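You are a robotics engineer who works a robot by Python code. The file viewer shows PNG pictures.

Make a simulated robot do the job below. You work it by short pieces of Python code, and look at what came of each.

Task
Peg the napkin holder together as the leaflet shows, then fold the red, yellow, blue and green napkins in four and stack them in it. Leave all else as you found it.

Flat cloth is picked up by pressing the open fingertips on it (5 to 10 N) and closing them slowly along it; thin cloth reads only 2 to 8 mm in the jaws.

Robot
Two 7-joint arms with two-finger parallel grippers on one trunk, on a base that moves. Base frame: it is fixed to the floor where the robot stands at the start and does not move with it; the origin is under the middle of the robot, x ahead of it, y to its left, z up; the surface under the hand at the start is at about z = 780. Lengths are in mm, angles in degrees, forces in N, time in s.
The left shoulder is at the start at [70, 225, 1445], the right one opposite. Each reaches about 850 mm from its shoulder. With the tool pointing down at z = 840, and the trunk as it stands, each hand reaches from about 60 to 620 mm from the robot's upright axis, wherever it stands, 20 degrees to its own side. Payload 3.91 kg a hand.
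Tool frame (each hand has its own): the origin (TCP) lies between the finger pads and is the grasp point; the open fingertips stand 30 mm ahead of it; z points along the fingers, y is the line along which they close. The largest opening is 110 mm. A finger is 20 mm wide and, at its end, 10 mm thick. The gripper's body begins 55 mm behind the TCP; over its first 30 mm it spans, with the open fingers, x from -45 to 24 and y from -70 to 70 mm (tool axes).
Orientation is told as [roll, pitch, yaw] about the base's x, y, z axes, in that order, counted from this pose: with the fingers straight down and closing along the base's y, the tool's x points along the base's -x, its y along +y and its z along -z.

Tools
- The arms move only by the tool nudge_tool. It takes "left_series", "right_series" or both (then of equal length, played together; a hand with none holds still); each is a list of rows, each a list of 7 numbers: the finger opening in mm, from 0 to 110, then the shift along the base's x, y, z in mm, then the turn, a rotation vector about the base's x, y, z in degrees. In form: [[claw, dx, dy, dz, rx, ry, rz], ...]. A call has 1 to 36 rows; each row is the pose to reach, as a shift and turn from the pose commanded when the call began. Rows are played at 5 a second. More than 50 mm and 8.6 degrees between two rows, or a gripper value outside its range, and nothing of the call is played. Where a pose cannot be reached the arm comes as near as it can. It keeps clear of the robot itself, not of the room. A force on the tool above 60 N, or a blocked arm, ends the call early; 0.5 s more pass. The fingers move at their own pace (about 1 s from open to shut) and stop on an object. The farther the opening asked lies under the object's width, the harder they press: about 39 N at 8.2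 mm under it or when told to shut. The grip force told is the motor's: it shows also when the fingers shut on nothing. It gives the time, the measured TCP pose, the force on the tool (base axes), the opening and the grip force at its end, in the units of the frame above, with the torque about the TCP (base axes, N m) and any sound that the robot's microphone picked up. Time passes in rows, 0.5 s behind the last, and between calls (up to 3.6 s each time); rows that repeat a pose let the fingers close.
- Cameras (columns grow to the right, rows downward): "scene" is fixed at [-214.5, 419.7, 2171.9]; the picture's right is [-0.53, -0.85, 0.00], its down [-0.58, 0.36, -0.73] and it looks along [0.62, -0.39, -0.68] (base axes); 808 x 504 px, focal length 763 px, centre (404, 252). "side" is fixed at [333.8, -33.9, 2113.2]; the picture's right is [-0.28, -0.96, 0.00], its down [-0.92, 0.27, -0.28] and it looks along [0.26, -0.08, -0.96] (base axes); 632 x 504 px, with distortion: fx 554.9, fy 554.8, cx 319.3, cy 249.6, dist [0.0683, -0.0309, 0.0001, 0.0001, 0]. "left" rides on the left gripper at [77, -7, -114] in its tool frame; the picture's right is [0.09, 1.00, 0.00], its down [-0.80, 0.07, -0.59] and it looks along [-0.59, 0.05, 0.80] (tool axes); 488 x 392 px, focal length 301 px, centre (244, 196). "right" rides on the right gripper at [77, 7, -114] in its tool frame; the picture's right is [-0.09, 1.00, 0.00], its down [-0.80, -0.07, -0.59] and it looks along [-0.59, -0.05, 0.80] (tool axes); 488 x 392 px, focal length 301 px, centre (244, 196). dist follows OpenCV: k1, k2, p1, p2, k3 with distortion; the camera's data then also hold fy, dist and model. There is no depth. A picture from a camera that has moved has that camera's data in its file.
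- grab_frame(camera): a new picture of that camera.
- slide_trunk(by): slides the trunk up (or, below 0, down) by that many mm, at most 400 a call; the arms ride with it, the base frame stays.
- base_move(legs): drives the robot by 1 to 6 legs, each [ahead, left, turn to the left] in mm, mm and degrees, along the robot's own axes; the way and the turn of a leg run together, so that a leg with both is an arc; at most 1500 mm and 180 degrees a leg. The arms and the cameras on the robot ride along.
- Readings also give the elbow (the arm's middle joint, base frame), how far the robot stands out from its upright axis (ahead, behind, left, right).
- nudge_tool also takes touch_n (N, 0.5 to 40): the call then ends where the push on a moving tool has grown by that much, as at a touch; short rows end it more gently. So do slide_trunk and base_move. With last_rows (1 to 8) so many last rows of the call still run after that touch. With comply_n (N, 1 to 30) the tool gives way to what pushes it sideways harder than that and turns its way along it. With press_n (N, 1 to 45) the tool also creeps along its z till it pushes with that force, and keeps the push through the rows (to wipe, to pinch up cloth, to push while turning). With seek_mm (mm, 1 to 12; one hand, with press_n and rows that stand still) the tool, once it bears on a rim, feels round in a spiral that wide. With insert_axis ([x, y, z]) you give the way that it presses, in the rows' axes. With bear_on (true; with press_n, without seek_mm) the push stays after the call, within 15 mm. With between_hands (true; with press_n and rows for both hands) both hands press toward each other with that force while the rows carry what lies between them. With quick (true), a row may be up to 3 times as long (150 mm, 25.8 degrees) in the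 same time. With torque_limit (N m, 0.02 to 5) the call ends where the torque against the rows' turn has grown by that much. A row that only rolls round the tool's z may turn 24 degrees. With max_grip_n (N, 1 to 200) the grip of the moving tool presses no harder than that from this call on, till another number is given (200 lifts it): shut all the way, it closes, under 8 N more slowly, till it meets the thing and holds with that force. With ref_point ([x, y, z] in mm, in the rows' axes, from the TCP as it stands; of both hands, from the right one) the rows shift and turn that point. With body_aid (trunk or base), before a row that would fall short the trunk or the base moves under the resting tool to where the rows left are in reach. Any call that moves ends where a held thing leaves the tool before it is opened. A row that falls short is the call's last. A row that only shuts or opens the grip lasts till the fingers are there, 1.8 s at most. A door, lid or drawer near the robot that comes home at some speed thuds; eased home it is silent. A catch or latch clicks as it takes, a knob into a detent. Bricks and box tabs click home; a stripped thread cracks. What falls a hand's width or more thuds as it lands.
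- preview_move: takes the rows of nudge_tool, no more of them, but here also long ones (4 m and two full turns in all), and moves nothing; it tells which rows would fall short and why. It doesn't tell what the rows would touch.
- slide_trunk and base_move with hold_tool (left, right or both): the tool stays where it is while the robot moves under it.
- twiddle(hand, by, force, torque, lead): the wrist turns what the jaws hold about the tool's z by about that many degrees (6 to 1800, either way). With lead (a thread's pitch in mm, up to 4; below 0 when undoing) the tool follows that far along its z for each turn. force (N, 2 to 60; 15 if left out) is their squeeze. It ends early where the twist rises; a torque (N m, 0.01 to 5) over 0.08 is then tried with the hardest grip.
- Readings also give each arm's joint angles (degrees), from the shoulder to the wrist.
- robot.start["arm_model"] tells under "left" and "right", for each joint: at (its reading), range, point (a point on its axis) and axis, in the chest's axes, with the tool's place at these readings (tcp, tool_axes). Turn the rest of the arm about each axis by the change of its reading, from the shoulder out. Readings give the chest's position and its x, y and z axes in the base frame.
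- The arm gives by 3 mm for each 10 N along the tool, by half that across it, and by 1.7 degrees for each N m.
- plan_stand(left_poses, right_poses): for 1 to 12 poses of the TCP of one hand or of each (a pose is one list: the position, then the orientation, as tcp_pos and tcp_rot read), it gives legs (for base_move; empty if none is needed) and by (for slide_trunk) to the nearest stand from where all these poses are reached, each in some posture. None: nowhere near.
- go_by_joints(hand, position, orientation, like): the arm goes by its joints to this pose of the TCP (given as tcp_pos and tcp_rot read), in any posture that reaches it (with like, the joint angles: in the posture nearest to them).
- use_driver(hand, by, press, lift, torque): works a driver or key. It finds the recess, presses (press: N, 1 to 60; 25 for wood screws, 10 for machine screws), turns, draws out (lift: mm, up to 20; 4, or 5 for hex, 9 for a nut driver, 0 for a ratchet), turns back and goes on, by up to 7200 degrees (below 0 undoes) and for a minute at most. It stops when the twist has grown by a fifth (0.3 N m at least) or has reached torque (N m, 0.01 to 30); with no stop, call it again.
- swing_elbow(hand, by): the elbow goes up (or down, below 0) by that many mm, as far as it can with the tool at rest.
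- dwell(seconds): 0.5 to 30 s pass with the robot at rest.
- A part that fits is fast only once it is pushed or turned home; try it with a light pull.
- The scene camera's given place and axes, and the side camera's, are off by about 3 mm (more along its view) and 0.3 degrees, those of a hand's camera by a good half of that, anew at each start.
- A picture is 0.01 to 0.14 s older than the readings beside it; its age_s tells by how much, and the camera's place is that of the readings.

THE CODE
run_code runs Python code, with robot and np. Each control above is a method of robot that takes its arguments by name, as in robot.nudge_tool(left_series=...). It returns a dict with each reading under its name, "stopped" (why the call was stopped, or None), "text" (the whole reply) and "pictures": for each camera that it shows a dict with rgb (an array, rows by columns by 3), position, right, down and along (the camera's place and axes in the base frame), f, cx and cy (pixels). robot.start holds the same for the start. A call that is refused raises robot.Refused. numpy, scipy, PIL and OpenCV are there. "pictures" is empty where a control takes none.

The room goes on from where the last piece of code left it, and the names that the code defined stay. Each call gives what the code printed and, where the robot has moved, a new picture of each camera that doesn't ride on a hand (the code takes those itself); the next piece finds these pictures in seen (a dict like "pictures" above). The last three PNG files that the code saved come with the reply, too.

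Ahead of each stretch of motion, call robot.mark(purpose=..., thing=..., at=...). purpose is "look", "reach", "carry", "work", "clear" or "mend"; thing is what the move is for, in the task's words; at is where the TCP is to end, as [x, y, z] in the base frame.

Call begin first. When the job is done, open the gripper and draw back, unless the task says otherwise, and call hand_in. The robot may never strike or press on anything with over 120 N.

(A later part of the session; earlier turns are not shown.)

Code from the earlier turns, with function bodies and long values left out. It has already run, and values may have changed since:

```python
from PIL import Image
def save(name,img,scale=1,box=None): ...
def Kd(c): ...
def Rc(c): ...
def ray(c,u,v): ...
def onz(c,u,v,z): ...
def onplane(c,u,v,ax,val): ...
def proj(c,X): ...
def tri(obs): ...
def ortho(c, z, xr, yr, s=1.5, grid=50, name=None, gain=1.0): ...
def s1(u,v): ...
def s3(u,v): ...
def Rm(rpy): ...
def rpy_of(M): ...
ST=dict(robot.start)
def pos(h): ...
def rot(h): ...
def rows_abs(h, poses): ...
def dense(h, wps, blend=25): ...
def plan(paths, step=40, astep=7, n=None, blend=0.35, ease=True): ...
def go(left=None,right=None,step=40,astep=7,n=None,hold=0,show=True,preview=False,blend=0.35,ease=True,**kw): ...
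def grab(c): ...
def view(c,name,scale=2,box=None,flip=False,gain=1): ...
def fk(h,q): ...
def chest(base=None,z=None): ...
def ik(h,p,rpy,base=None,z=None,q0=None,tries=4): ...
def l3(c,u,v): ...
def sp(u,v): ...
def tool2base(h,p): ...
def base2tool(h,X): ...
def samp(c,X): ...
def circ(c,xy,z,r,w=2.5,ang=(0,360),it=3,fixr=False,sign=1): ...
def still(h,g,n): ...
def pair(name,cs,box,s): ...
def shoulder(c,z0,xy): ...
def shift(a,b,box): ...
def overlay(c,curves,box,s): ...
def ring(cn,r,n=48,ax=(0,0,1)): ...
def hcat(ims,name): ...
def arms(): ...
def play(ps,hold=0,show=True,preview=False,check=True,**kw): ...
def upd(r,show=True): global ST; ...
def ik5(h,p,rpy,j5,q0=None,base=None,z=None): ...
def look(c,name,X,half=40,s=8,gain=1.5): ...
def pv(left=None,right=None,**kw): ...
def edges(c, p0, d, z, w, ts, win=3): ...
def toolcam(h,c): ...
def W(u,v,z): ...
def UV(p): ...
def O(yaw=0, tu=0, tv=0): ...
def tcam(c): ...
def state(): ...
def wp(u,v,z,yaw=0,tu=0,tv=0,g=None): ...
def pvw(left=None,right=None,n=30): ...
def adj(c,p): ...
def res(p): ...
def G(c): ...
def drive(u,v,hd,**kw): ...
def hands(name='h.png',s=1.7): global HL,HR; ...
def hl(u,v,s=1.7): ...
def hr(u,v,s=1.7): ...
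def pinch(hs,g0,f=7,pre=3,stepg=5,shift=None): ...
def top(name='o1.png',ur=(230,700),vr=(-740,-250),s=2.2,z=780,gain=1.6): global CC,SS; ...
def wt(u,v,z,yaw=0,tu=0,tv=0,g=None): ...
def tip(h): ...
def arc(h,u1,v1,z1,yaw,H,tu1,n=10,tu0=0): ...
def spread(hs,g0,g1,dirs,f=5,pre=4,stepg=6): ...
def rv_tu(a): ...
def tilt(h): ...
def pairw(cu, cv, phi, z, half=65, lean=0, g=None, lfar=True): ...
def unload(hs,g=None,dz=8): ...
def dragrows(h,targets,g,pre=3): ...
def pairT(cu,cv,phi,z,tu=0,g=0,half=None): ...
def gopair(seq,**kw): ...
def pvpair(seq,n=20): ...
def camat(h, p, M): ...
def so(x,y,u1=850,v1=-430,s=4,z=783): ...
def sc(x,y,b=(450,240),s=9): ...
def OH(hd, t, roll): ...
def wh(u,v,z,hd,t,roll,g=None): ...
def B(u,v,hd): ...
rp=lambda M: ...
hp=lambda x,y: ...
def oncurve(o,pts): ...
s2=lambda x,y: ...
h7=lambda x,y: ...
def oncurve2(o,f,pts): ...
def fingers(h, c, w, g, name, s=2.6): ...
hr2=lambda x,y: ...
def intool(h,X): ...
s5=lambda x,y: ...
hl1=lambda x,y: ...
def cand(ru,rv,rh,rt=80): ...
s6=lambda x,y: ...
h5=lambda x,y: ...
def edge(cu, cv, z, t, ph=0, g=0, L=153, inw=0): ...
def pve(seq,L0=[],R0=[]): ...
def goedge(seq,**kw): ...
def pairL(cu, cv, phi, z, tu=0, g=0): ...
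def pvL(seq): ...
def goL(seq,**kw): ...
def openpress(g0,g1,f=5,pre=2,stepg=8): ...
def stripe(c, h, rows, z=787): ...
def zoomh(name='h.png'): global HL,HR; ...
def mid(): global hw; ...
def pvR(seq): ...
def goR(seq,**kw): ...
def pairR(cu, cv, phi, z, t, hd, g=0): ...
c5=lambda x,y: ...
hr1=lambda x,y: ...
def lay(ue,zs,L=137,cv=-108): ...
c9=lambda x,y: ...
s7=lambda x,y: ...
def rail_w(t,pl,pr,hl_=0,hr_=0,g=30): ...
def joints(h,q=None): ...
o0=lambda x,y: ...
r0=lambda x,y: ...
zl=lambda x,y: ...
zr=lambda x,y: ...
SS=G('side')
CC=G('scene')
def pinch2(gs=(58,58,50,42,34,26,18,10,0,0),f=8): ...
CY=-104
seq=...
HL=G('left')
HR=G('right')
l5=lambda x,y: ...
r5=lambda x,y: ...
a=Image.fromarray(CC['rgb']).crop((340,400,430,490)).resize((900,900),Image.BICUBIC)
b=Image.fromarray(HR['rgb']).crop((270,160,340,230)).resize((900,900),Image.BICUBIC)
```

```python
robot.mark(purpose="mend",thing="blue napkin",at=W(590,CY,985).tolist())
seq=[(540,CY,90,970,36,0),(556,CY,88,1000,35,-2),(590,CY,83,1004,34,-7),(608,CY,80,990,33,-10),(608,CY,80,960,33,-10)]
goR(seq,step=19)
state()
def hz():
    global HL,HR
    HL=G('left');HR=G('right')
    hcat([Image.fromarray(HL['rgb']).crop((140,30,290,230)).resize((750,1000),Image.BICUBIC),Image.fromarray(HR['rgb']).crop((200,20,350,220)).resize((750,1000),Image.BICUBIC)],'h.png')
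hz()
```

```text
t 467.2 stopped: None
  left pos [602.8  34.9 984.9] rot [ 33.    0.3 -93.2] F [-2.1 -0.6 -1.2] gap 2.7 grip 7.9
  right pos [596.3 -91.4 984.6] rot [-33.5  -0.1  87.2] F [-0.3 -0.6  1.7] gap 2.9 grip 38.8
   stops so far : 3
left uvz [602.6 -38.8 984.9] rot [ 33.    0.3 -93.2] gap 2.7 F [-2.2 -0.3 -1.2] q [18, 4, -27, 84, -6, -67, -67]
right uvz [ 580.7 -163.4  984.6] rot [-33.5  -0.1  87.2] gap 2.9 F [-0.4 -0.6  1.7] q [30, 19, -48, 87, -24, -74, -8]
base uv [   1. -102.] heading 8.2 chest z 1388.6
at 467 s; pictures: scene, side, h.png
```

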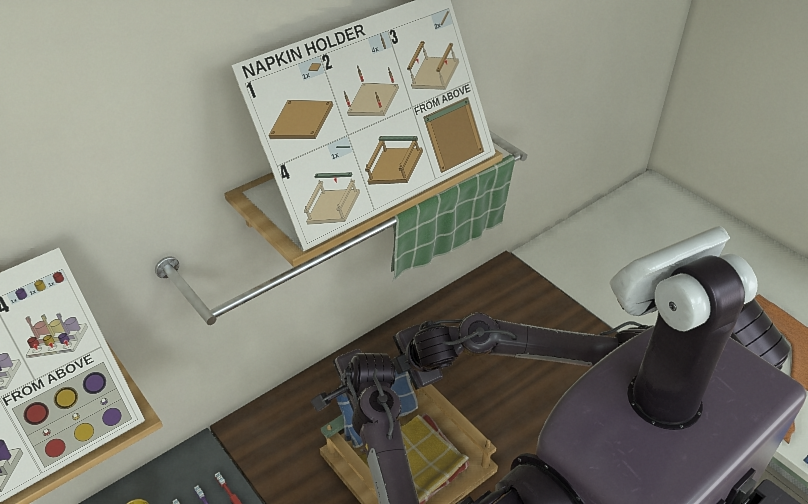

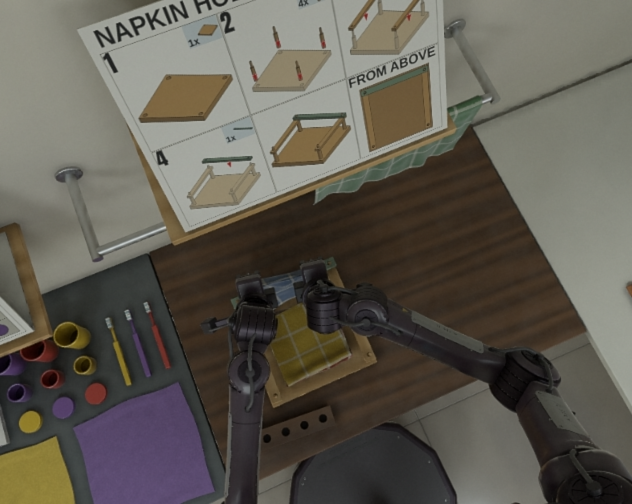

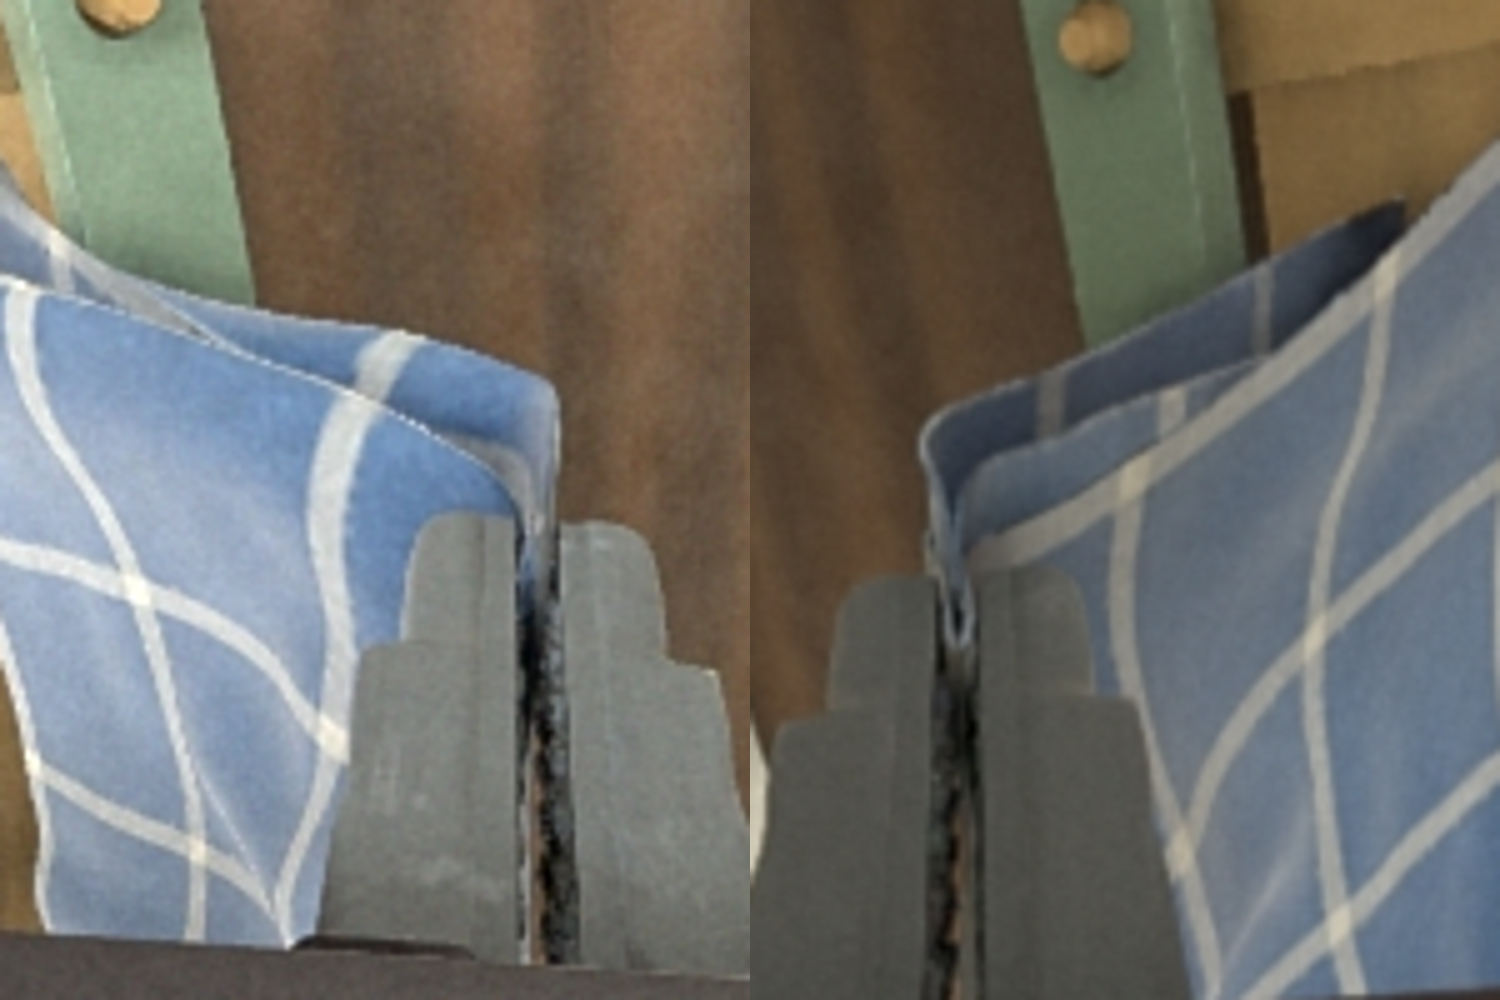

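```python
hands()
```

```text
at 468 s; pictures: h.png
```

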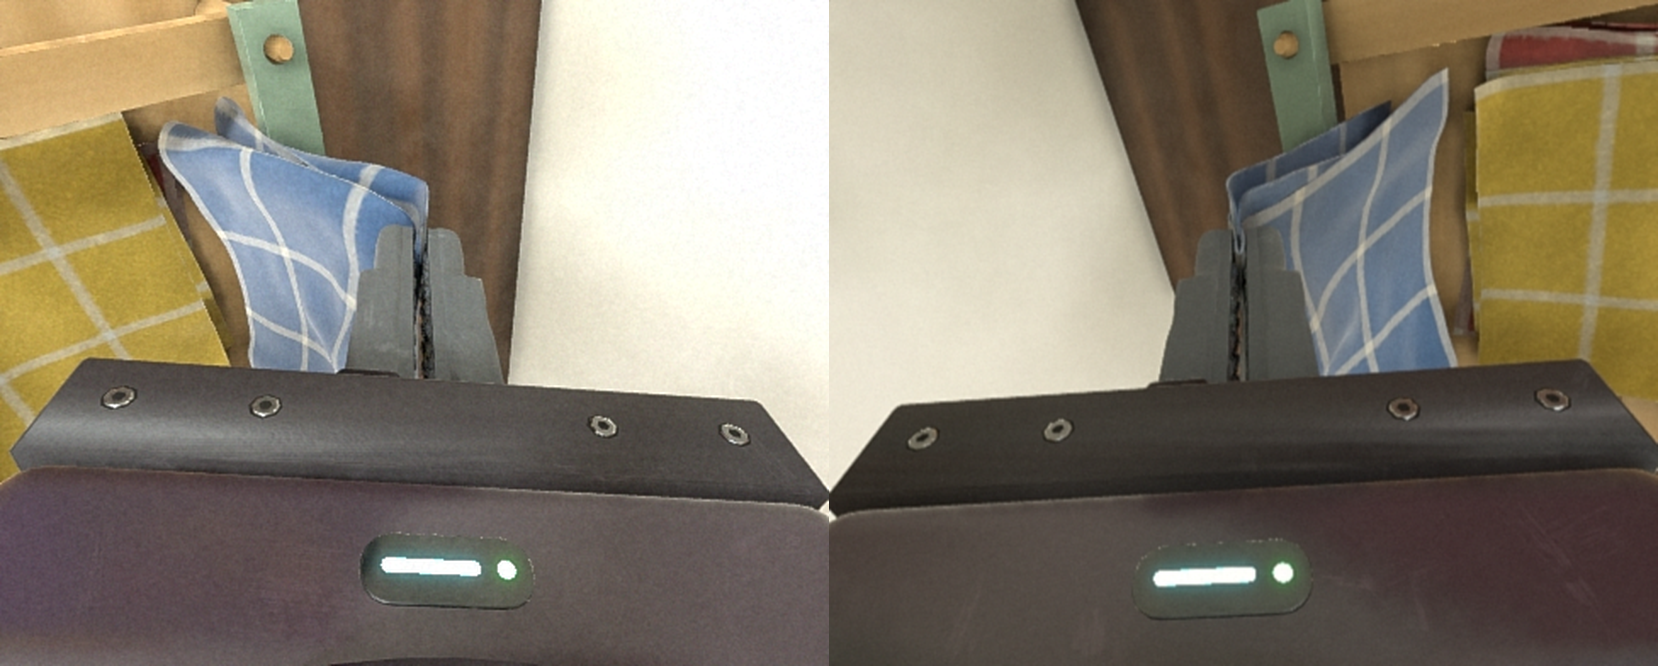

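```python
for z in(815,822,830):print(z,onz(*hl1(162,140),z).round(0),onz(*hl1(222,100),z).round(0),onz(*hr1(1446,70),z).round(0),onz(*hr1(1390,102),z).round(0))
print('yellow far-right',tri([hl1(228,362),hr1(1476,88)]))
print('yellow far-left',onz(*hl1(123,114),815).round(0),onz(*hl1(123,114),825).round(0))
print('yellow far, stripe',tri([hl1(163,220),hr1(1480,297)]),tri([hl1(205,290),hr1(1478,200)]))
print('blue edge stripes',tri([hl1(222,235),hr1(1432,290)]),tri([hl1(248,312),hr1(1428,192)]))
```

```text
815 [574. -34. 815.] [606. -23. 815.] [ 576. -190.  815.] [ 603. -180.  815.]
822 [573. -32. 822.] [604. -21. 822.] [ 574. -191.  822.] [ 600. -181.  822.]
830 [573. -29. 830.] [602. -19. 830.] [ 572. -192.  830.] [ 597. -183.  830.]
yellow far-right (array([ 564.1, -179.1,  805.8]), [1.5, 1.5])
yellow far-left [563. -20. 815.] [563. -17. 825.]
yellow far, stripe (array([561.5, -72.1, 811.2]), [0.7, 0.7]) (array([ 566.4, -124.4,  801.6]), [0.7, 0.7])
blue edge stripes (array([583.5, -82.5, 825.6]), [0.0, 0.0]) (array([ 583.7, -136.5,  821.6]), [0.7, 0.7])
at 468 s; pictures: none, as the robot has not moved
```

```python
robot.mark(purpose="carry",thing="blue napkin",at=W(520,CY,960).tolist())
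seq=[(609,CY,80,942,33,-10),(590,CY,82,943,33,-8),(565,CY,85,943,34,-5),(540,CY,88,939,35,-2)]
goR(seq,step=14)
state();hz()
for p in[]:pass
```

```text
t 469.7 stopped: None
  left pos [526.9  23.8 964. ] rot [ 34.8  -0.1 -84.9] F [-0.9 -0.2 -1.2] gap 2.7 grip 8.3
  right pos [ 537.2 -101.7  963.6] rot [-34.8  -0.2  95. ] F [ 1.8 -2.1  1.9] gap 2.9 grip 39.1
   stops so far : 3
left uvz [525.9 -40.6 964. ] rot [ 34.8  -0.1 -84.9] gap 2.7 F [-0.9 -0.1 -1.2] q [11, 14, -42, 97, 14, -68, -61]
right uvz [ 520.8 -166.4  963.6] rot [-34.8  -0.2  95. ] gap 2.9 F [ 1.5 -2.3  1.9] q [26, 29, -56, 98, -21, -70, -7]
base uv [   1. -102.] heading 8.2 chest z 1389.0
at 470 s; pictures: scene, side, h.png
```

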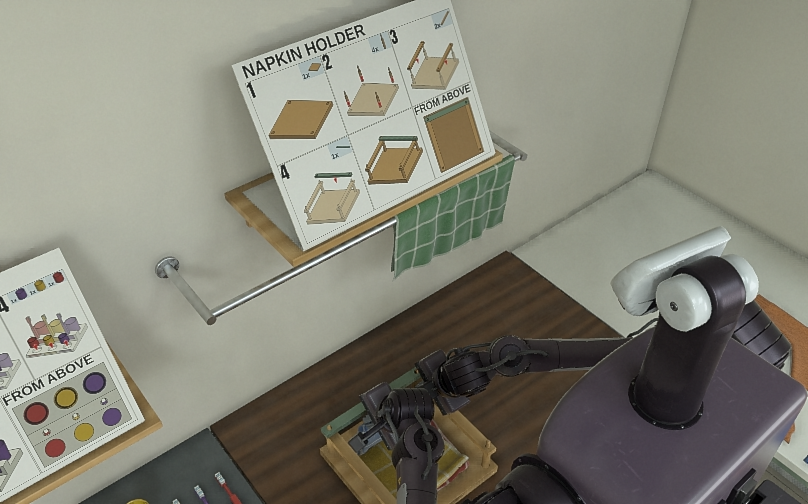

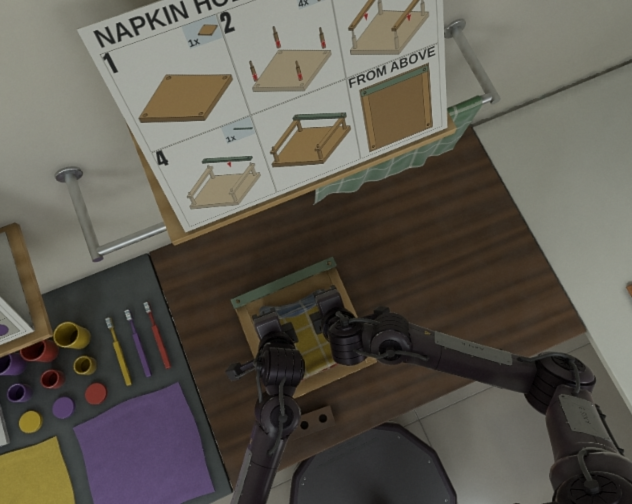

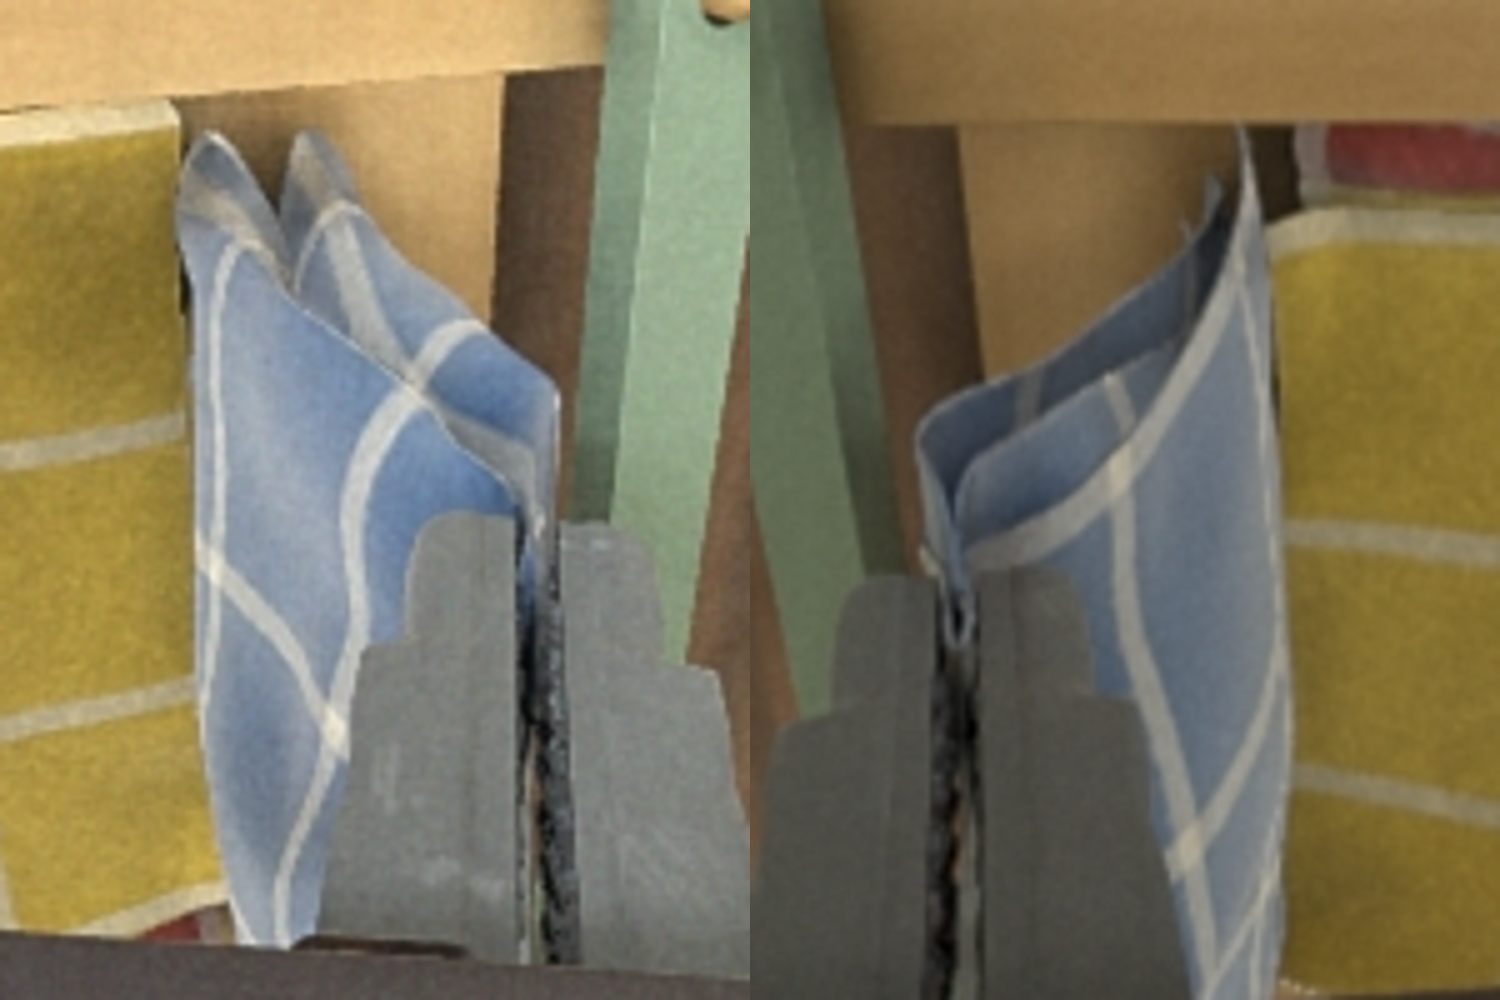

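```python
seq=[(518,CY,90,925,36,0),(494,CY,90,906,37,0),(472,CY,90,886,39,0),(448,CY,90,859,41,0),(431,CY,90,839,42,0)]
goR(seq,step=17)
state();hands();top(ur=(350,660),vr=(-260,40),s=3.2,z=820,gain=2.0)
```

```text
t 472.5 stopped: None
  left pos [412.5   8.9 861.7] rot [ 41.9   0.1 -83.3] F [1.1 0.4 0.6] gap 2.7 grip 7.7
  right pos [ 428.2 -115.8  861.6] rot [-41.7   0.   96.8] F [ 1.4 -0.5  0.6] gap 2.9 grip 39.5
   stops so far : 3
left uvz [410.5 -41.4 861.7] rot [ 41.9   0.1 -83.3] gap 2.7 F [1.1 0.3 0.6] q [5, 24, -69, 93, 41, -49, -57]
right uvz [ 410.9 -167.1  861.6] rot [-41.7   0.   96.8] gap 2.9 F [ 1.3 -0.7  0.6] q [41, 32, -109, 96, 26, -64, -6]
base uv [   1. -102.] heading 8.2 chest z 1389.4
at 473 s; pictures: scene, side, h.png, o1.png
```

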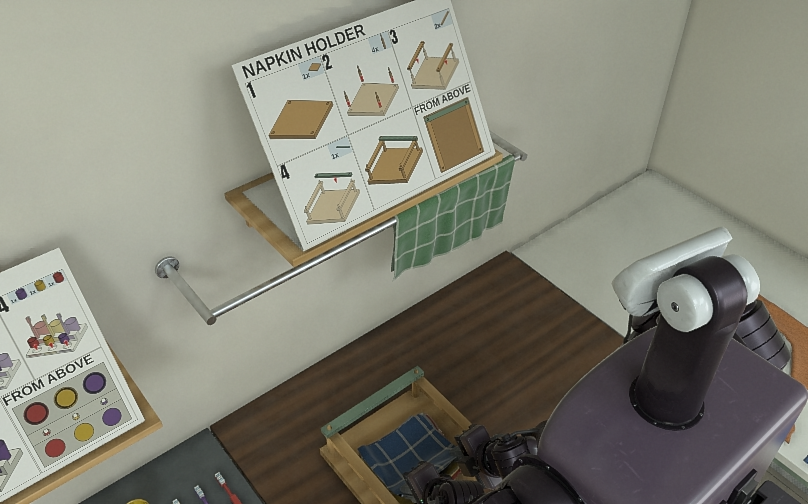

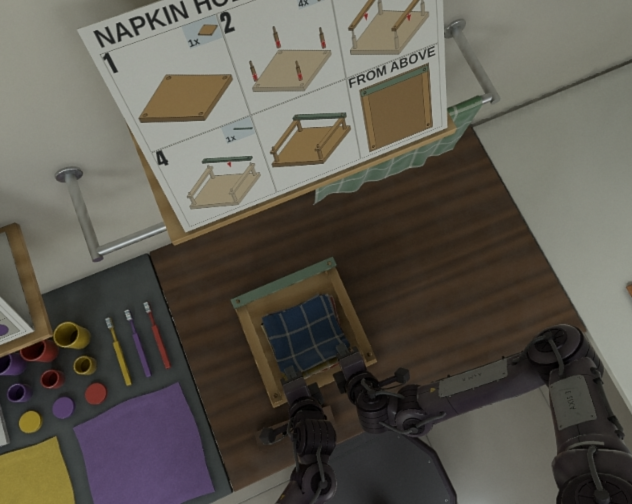

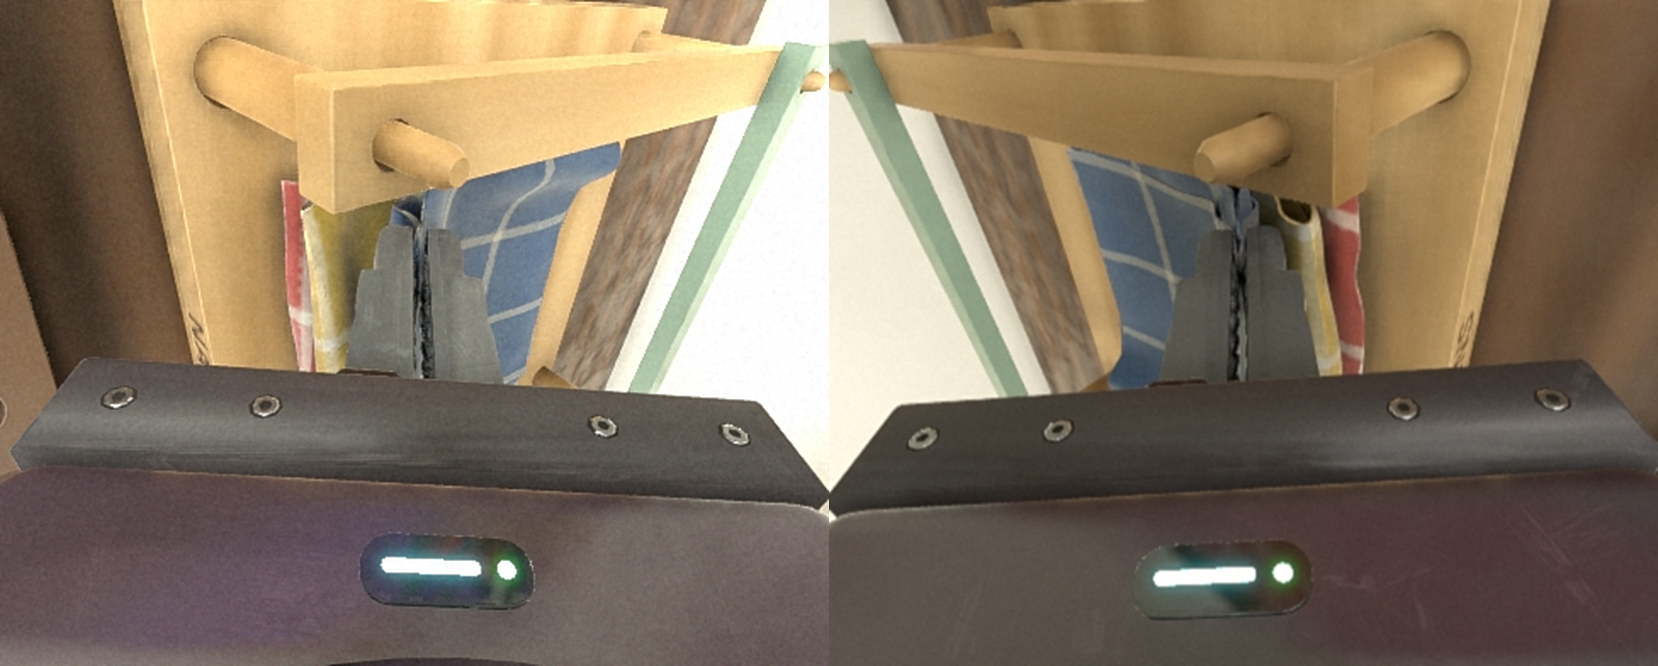

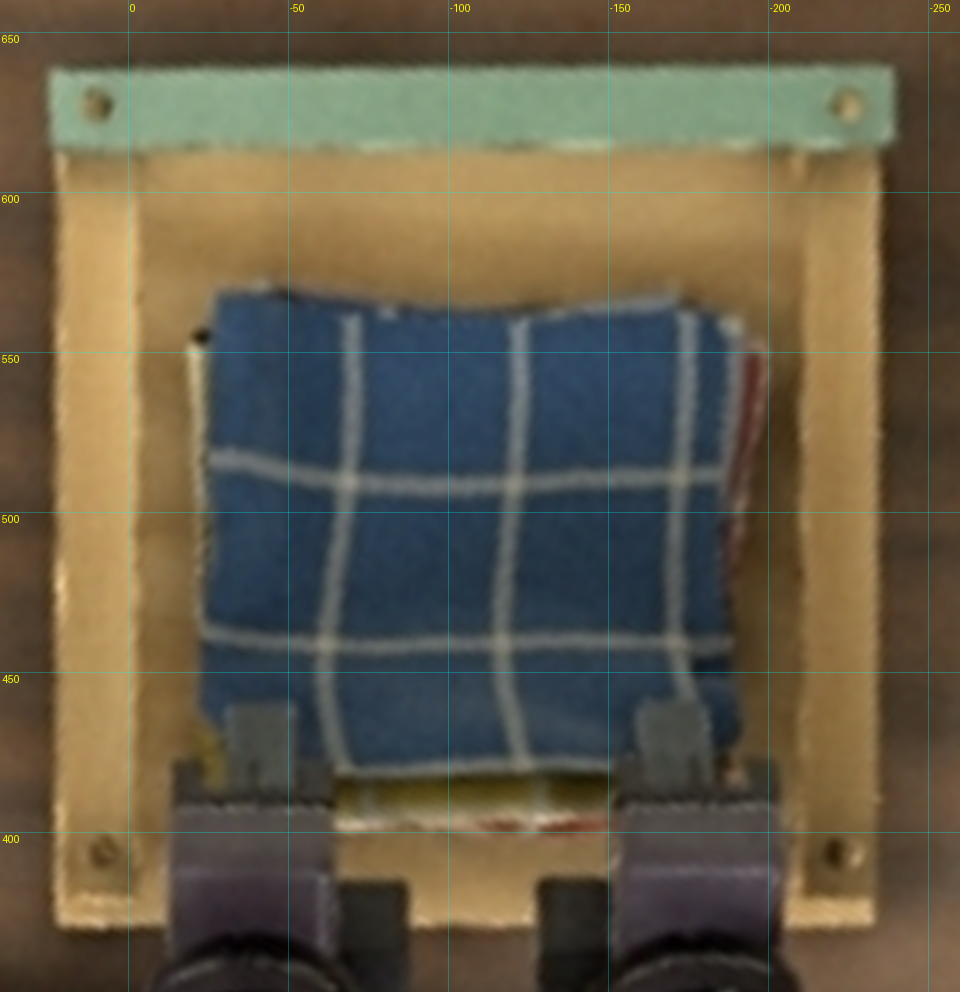

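```python
robot.mark(purpose="clear",thing="blue napkin",at=W(345,CY,955).tolist())
goR([(429,CY,90,839,42,0,15)],n=2)
goR([(400,CY,90,872,42,0,17),(368,CY,90,935,44,0,26)],step=26)
state();hands();top(ur=(350,660),vr=(-260,40),s=3.2,z=825,gain=2.0)
```

```text
t 473.6 stopped: None
  left pos [410.2   9.5 861. ] rot [ 42.1  -0.1 -82.8] F [ 0.8  0.7 -0.5] gap 14.7 grip 0.0
  right pos [ 425.8 -115.8  861.5] rot [-42.3   0.1  97.1] F [ 1.3 -0.3  0.6] gap 14.8 grip 0.1
   stops so far : 3
t 475.4 stopped: None
  left pos [350.2   1.9 956.7] rot [ 44.    0.  -83.2] F [-0.4 -0.3 -1.5] gap 24.8 grip 0.1
  right pos [ 365.2 -122.5  956.6] rot [-43.8   0.1  96.9] F [ 1.  -0.3  1.2] gap 24.4 grip 0.0
   stops so far : 3
left uvz [347.8 -40.8 956.7] rot [ 44.    0.  -83.2] gap 24.8 F [-0.4 -0.2 -1.5] q [3, 27, -78, 114, 74, -53, -84]
right uvz [ 347.5 -166.1  956.6] rot [-43.8   0.1  96.9] gap 24.4 F [ 1.  -0.4  1.2] q [64, 27, -138, 118, 52, -84, -9]
base uv [   1. -102.] heading 8.2 chest z 1388.9
at 475 s; pictures: scene, side, h.png, o1.png
```

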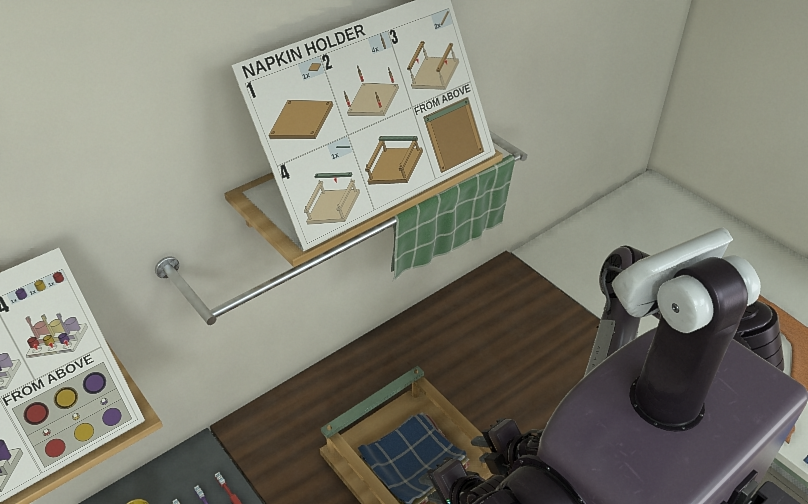

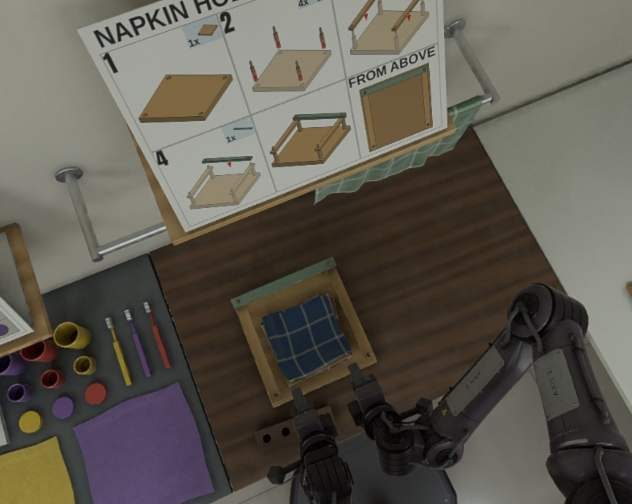

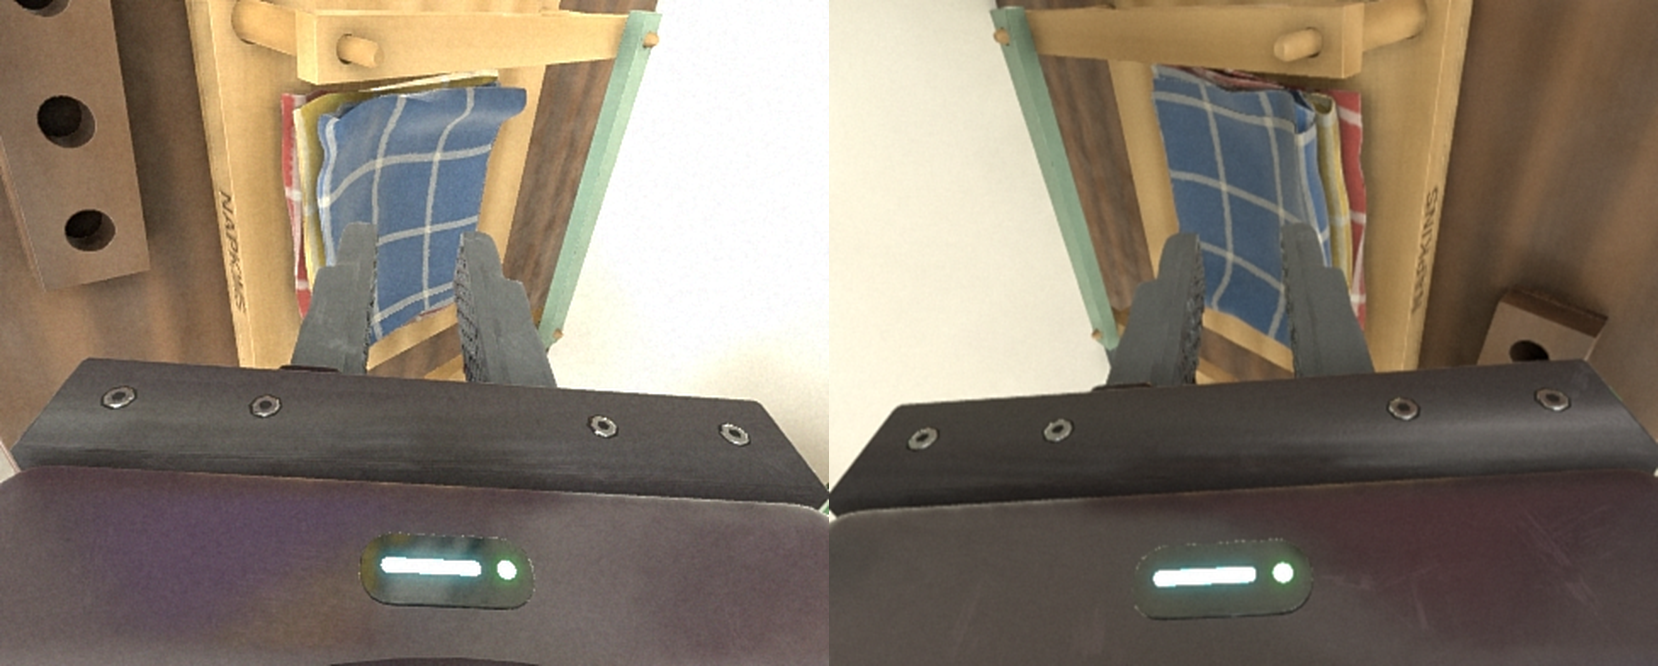

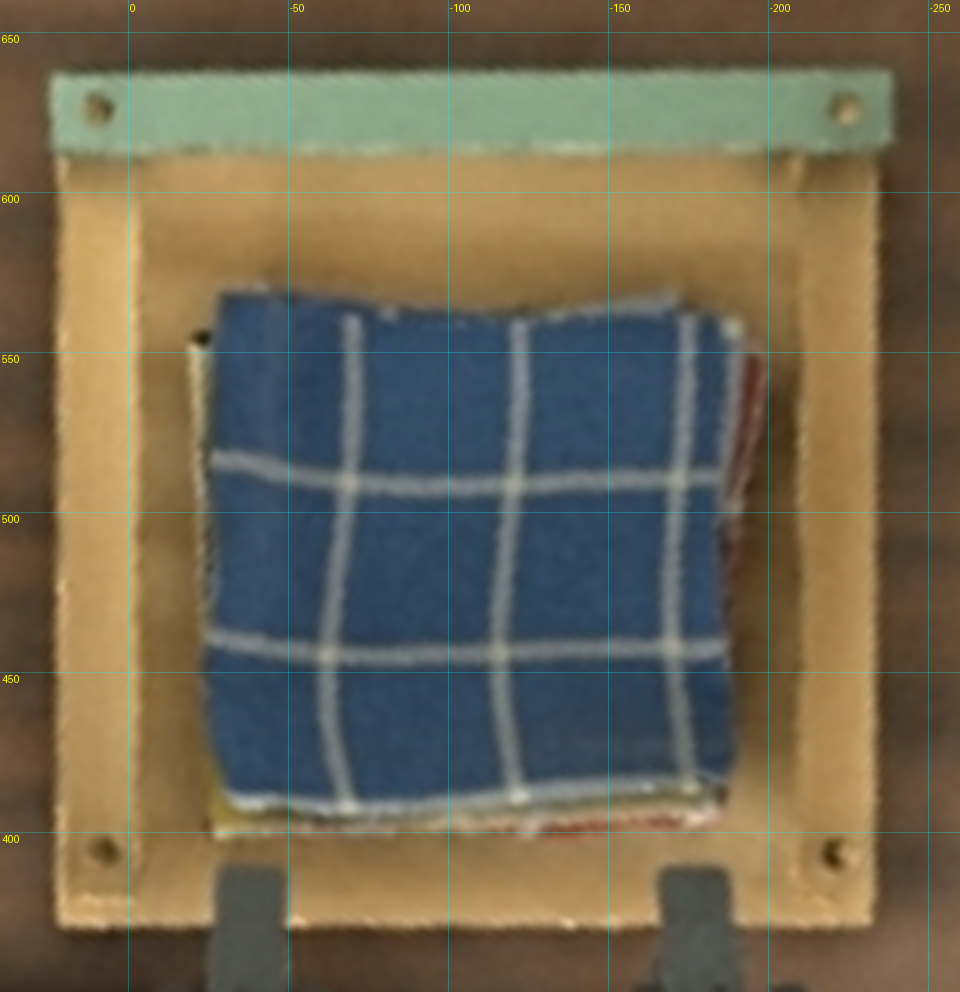

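```python
a=Image.fromarray(SS['rgb']).crop((300,80,500,220)).resize((1400,980),Image.BICUBIC).point(lambda x:min(255,int(x*1.7)));a.save('o1.png')
b=Image.fromarray(CC['rgb']).crop((375,145,535,290)).resize((1120,1015),Image.BICUBIC).point(lambda x:min(255,int(x*1.5)));b.save('h.png')
print(ST['right_elbow'],UV(ST['right_elbow']),UV(ST['left_elbow']))
```

```text
[363.0, -405.0, 1254.0] [ 310.93716897 -446.21976307 1254.        ] [  77.23887432  243.40122492 1114.        ]
at 475 s; pictures: o1.png, h.png
```

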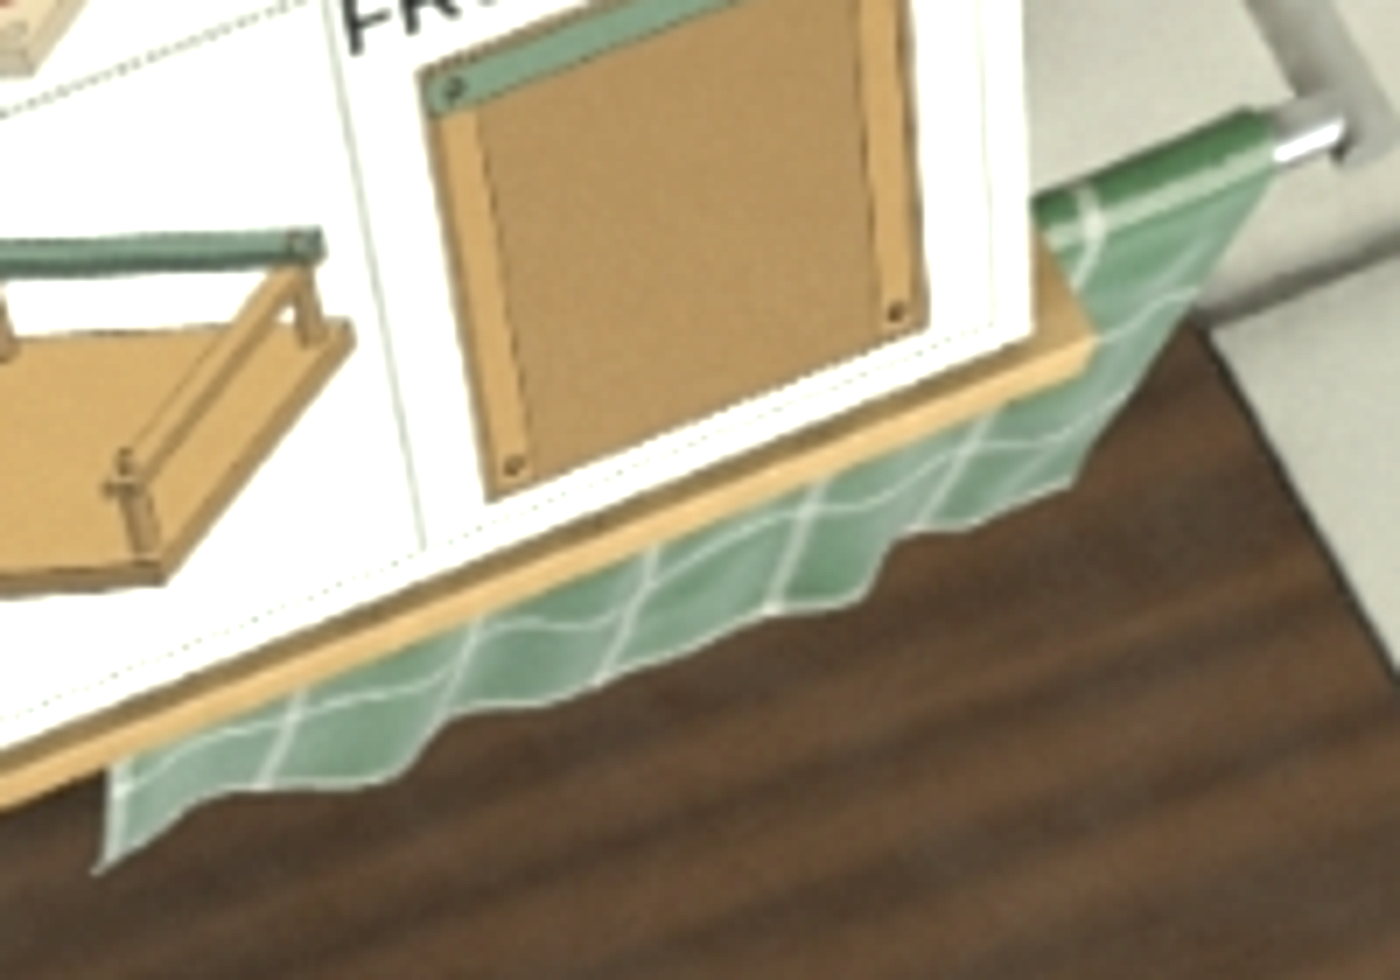

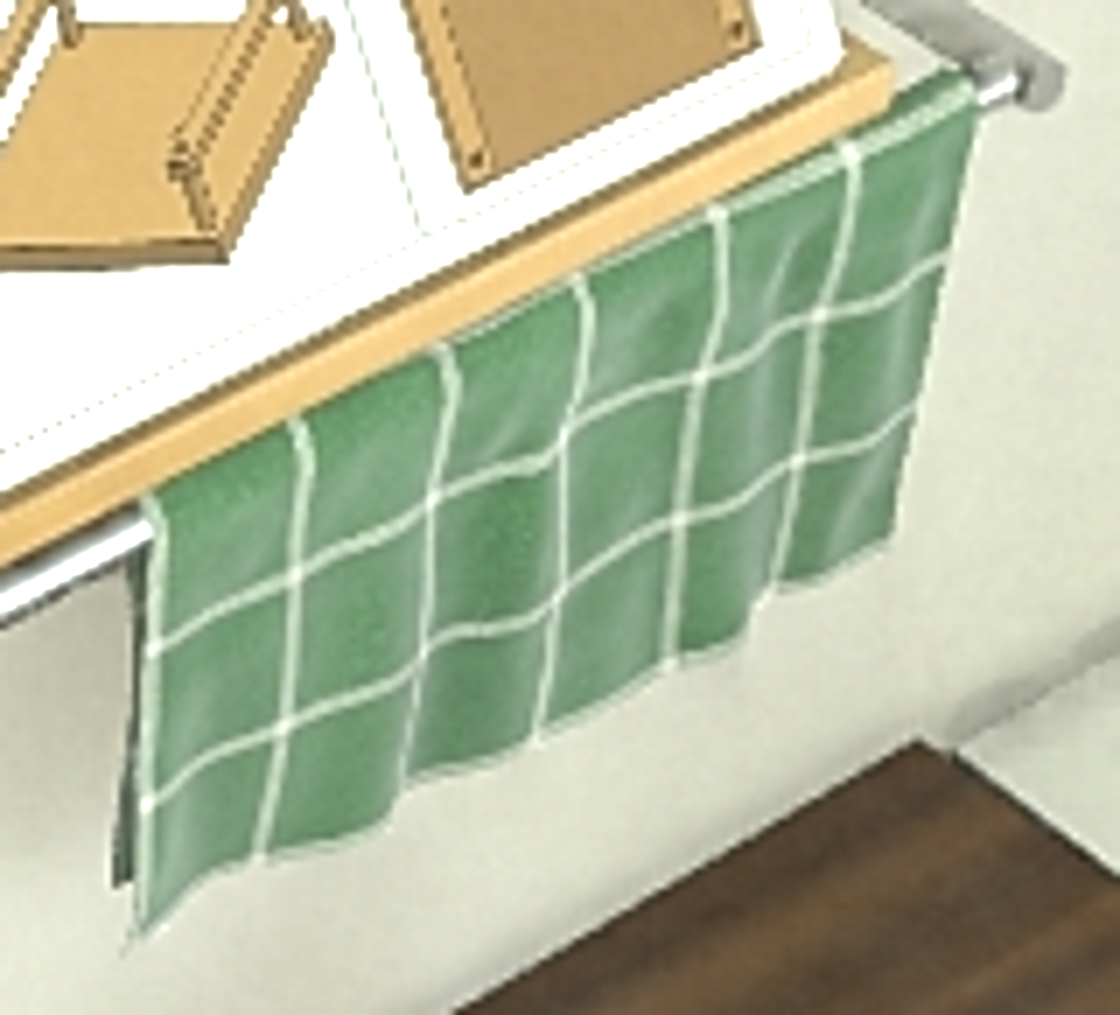

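```python
s7=lambda x,y:(SS,300+x/7,80+y/7);c7=lambda x,y:(CC,375+x/7,145+y/7)
for n,a,b in[('left',(95,875),(127,952)),('s1',(265,787),(258,860)),('s2',(442,720),(403,790)),('s3',(600,684),(536,743)),('s4',(770,610),(670,665)),('s5',(905,532),(775,590)),('right',(1073,486),(890,543)),('top right',(1275,150),(978,95))]:
    print(n,tri([s7(*a),c7(*b)]))
for v in(-205,-212,-220):print('back-left',onplane(*c7(112,885),1,v))
```

```text
left (array([ 678.8, -208.9, 1108.1]), [0.1, 0.1])
s1 (array([ 684.9, -262.1, 1107.3]), [0.8, 0.8])
s2 (array([ 685.2, -316.5, 1102.8]), [0.6, 0.6])
s3 (array([ 678.5, -362.4, 1099.8]), [0.6, 0.6])
s4 (array([ 679.5, -416. , 1100.3]), [0.2, 0.2])
s5 (array([ 684.3, -461.5, 1102.4]), [1.2, 1.2])
right (array([ 682.5, -512.7, 1094.8]), [1.3, 1.3])
top right (array([ 687.3, -530.4, 1253.8]), [0.1, 0.1])
back-left [ 680.56439529 -205.         1135.39830126]
back-left [ 689.65474541 -212.         1124.19607561]
back-left [ 700.04371697 -220.         1111.393532  ]
at 475 s; pictures: none, as the robot has not moved
```

```python
seq=[(430,-103,990,56,0,34,100),(520,-103,1018,72,0,46,132),(580,-103,1022,82,0,46,142)]
print(pve(seq))
```

```text
right hand would fall short: row 31, 32, 33, 34, 35, 36 (row 31: joint 3, 5 at its end (1 is at the shoulder); short by 8.0 mm and 1.0 degrees; another posture of the arm reaches the last pose; with b
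at 475 s; pictures: scene, side
```

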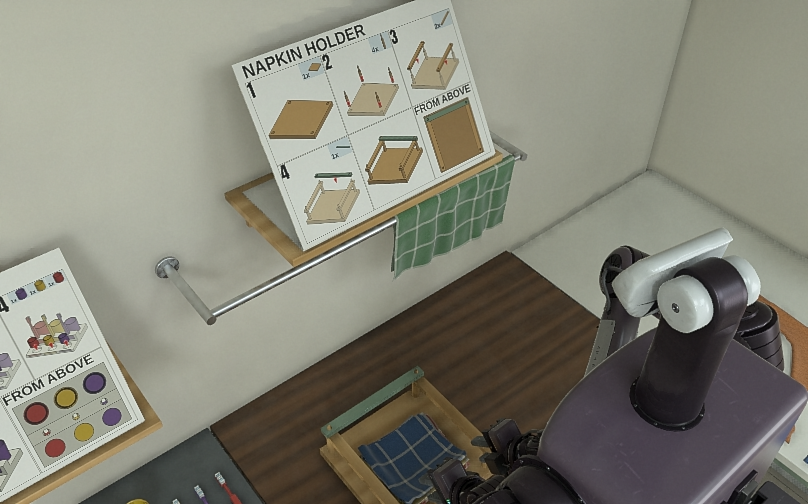

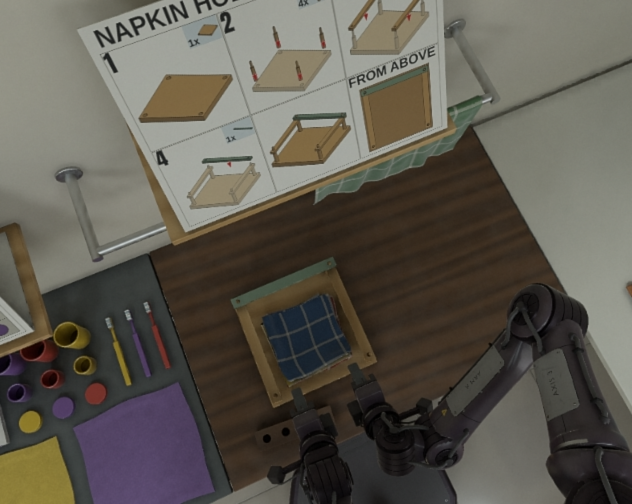

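```python
for seq in [[(450,-103,975,42,0,34,85),(540,-103,1005,50,0,46,120),(580,-103,1018,65,0,46,138),(585,-103,1022,82,0,46,142)],
 [(460,-103,965,38,0,34,70),(560,-103,990,42,0,46,100),(590,-103,1015,62,0,46,135),(590,-103,1022,82,0,46,142)],
 [(460,-103,975,42,0,34,100),(560,-103,1000,48,0,46,140),(600,-103,1020,66,0,46,142),(600,-103,1022,82,0,46,142)]]:
    print(pve(seq))
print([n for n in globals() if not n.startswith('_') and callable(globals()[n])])
```

```text
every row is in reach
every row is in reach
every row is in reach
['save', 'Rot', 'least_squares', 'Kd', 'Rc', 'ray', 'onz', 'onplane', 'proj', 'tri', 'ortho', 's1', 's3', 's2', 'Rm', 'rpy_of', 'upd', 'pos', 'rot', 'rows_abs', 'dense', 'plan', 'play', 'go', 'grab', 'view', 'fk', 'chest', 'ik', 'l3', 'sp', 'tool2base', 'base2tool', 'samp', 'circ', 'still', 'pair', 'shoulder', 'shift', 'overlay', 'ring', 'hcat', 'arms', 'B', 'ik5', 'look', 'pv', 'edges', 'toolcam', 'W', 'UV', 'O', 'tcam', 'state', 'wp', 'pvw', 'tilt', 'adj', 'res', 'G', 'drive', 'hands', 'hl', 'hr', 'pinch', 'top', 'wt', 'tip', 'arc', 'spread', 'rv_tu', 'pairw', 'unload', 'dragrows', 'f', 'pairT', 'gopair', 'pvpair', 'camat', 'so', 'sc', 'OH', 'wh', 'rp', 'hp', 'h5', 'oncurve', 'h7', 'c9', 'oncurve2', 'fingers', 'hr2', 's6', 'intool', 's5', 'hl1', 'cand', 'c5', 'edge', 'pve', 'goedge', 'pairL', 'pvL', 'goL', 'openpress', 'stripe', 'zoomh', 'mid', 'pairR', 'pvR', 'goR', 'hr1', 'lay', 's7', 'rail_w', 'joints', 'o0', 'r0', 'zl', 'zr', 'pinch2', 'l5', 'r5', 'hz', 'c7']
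at 475 s; pictures: scene, side
```

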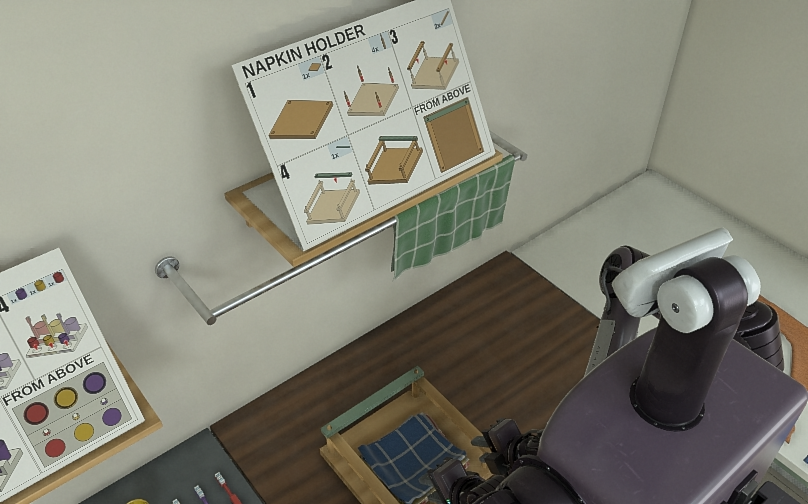

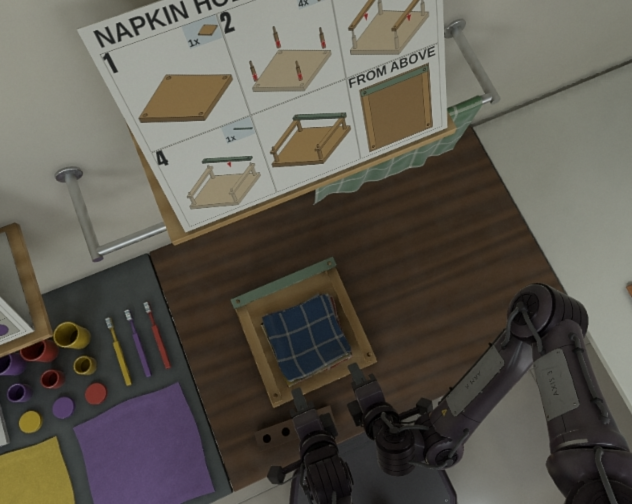

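```python
robot.mark(purpose="reach",thing="green napkin",at=W(560,-361,1026).tolist())
goedge([(460,-103,968,39,0,34,72),(555,-103,995,44,0,46,104),(588,-103,1016,62,0,46,135),(590,-103,1022,82,0,46,142)],step=36)
state();print(joints('left'),joints('right'))
```

```text
t 478.3 stopped: None
  left pos [ 551.6  106.2 1026.1] rot [ 82.1  -0.2 -82.9] F [0.3 0.7 0. ] gap 46.8 grip 0.1
  right pos [ 585.9 -175.9 1026.3] rot [-82.1   0.1  97.2] F [ 2.9 -0.3  2.3] gap 46.4 grip 0.0
   stops so far : 3
left uvz [ 560.4   38.2 1026.1] rot [ 82.1  -0.2 -82.9] gap 46.8 F [0.4 0.7 0. ] q [2, 23, -44, 96, 40, -13, -71]
right uvz [ 560.1 -246.  1026.3] rot [-82.1   0.1  97.2] gap 46.4 F [ 2.8 -0.7  2.3] q [34, 39, -92, 94, 65, -34, -47]
base uv [   1. -102.] heading 8.2 chest z 1389.2
[[84, 226, 1108], [295, 44, 1048], [370, 38, 1053], [424, 38, 1046]] [[213, -498, 1187], [303, -275, 1032], [369, -247, 1054], [424, -246, 1046]]
at 478 s; pictures: scene, side
```

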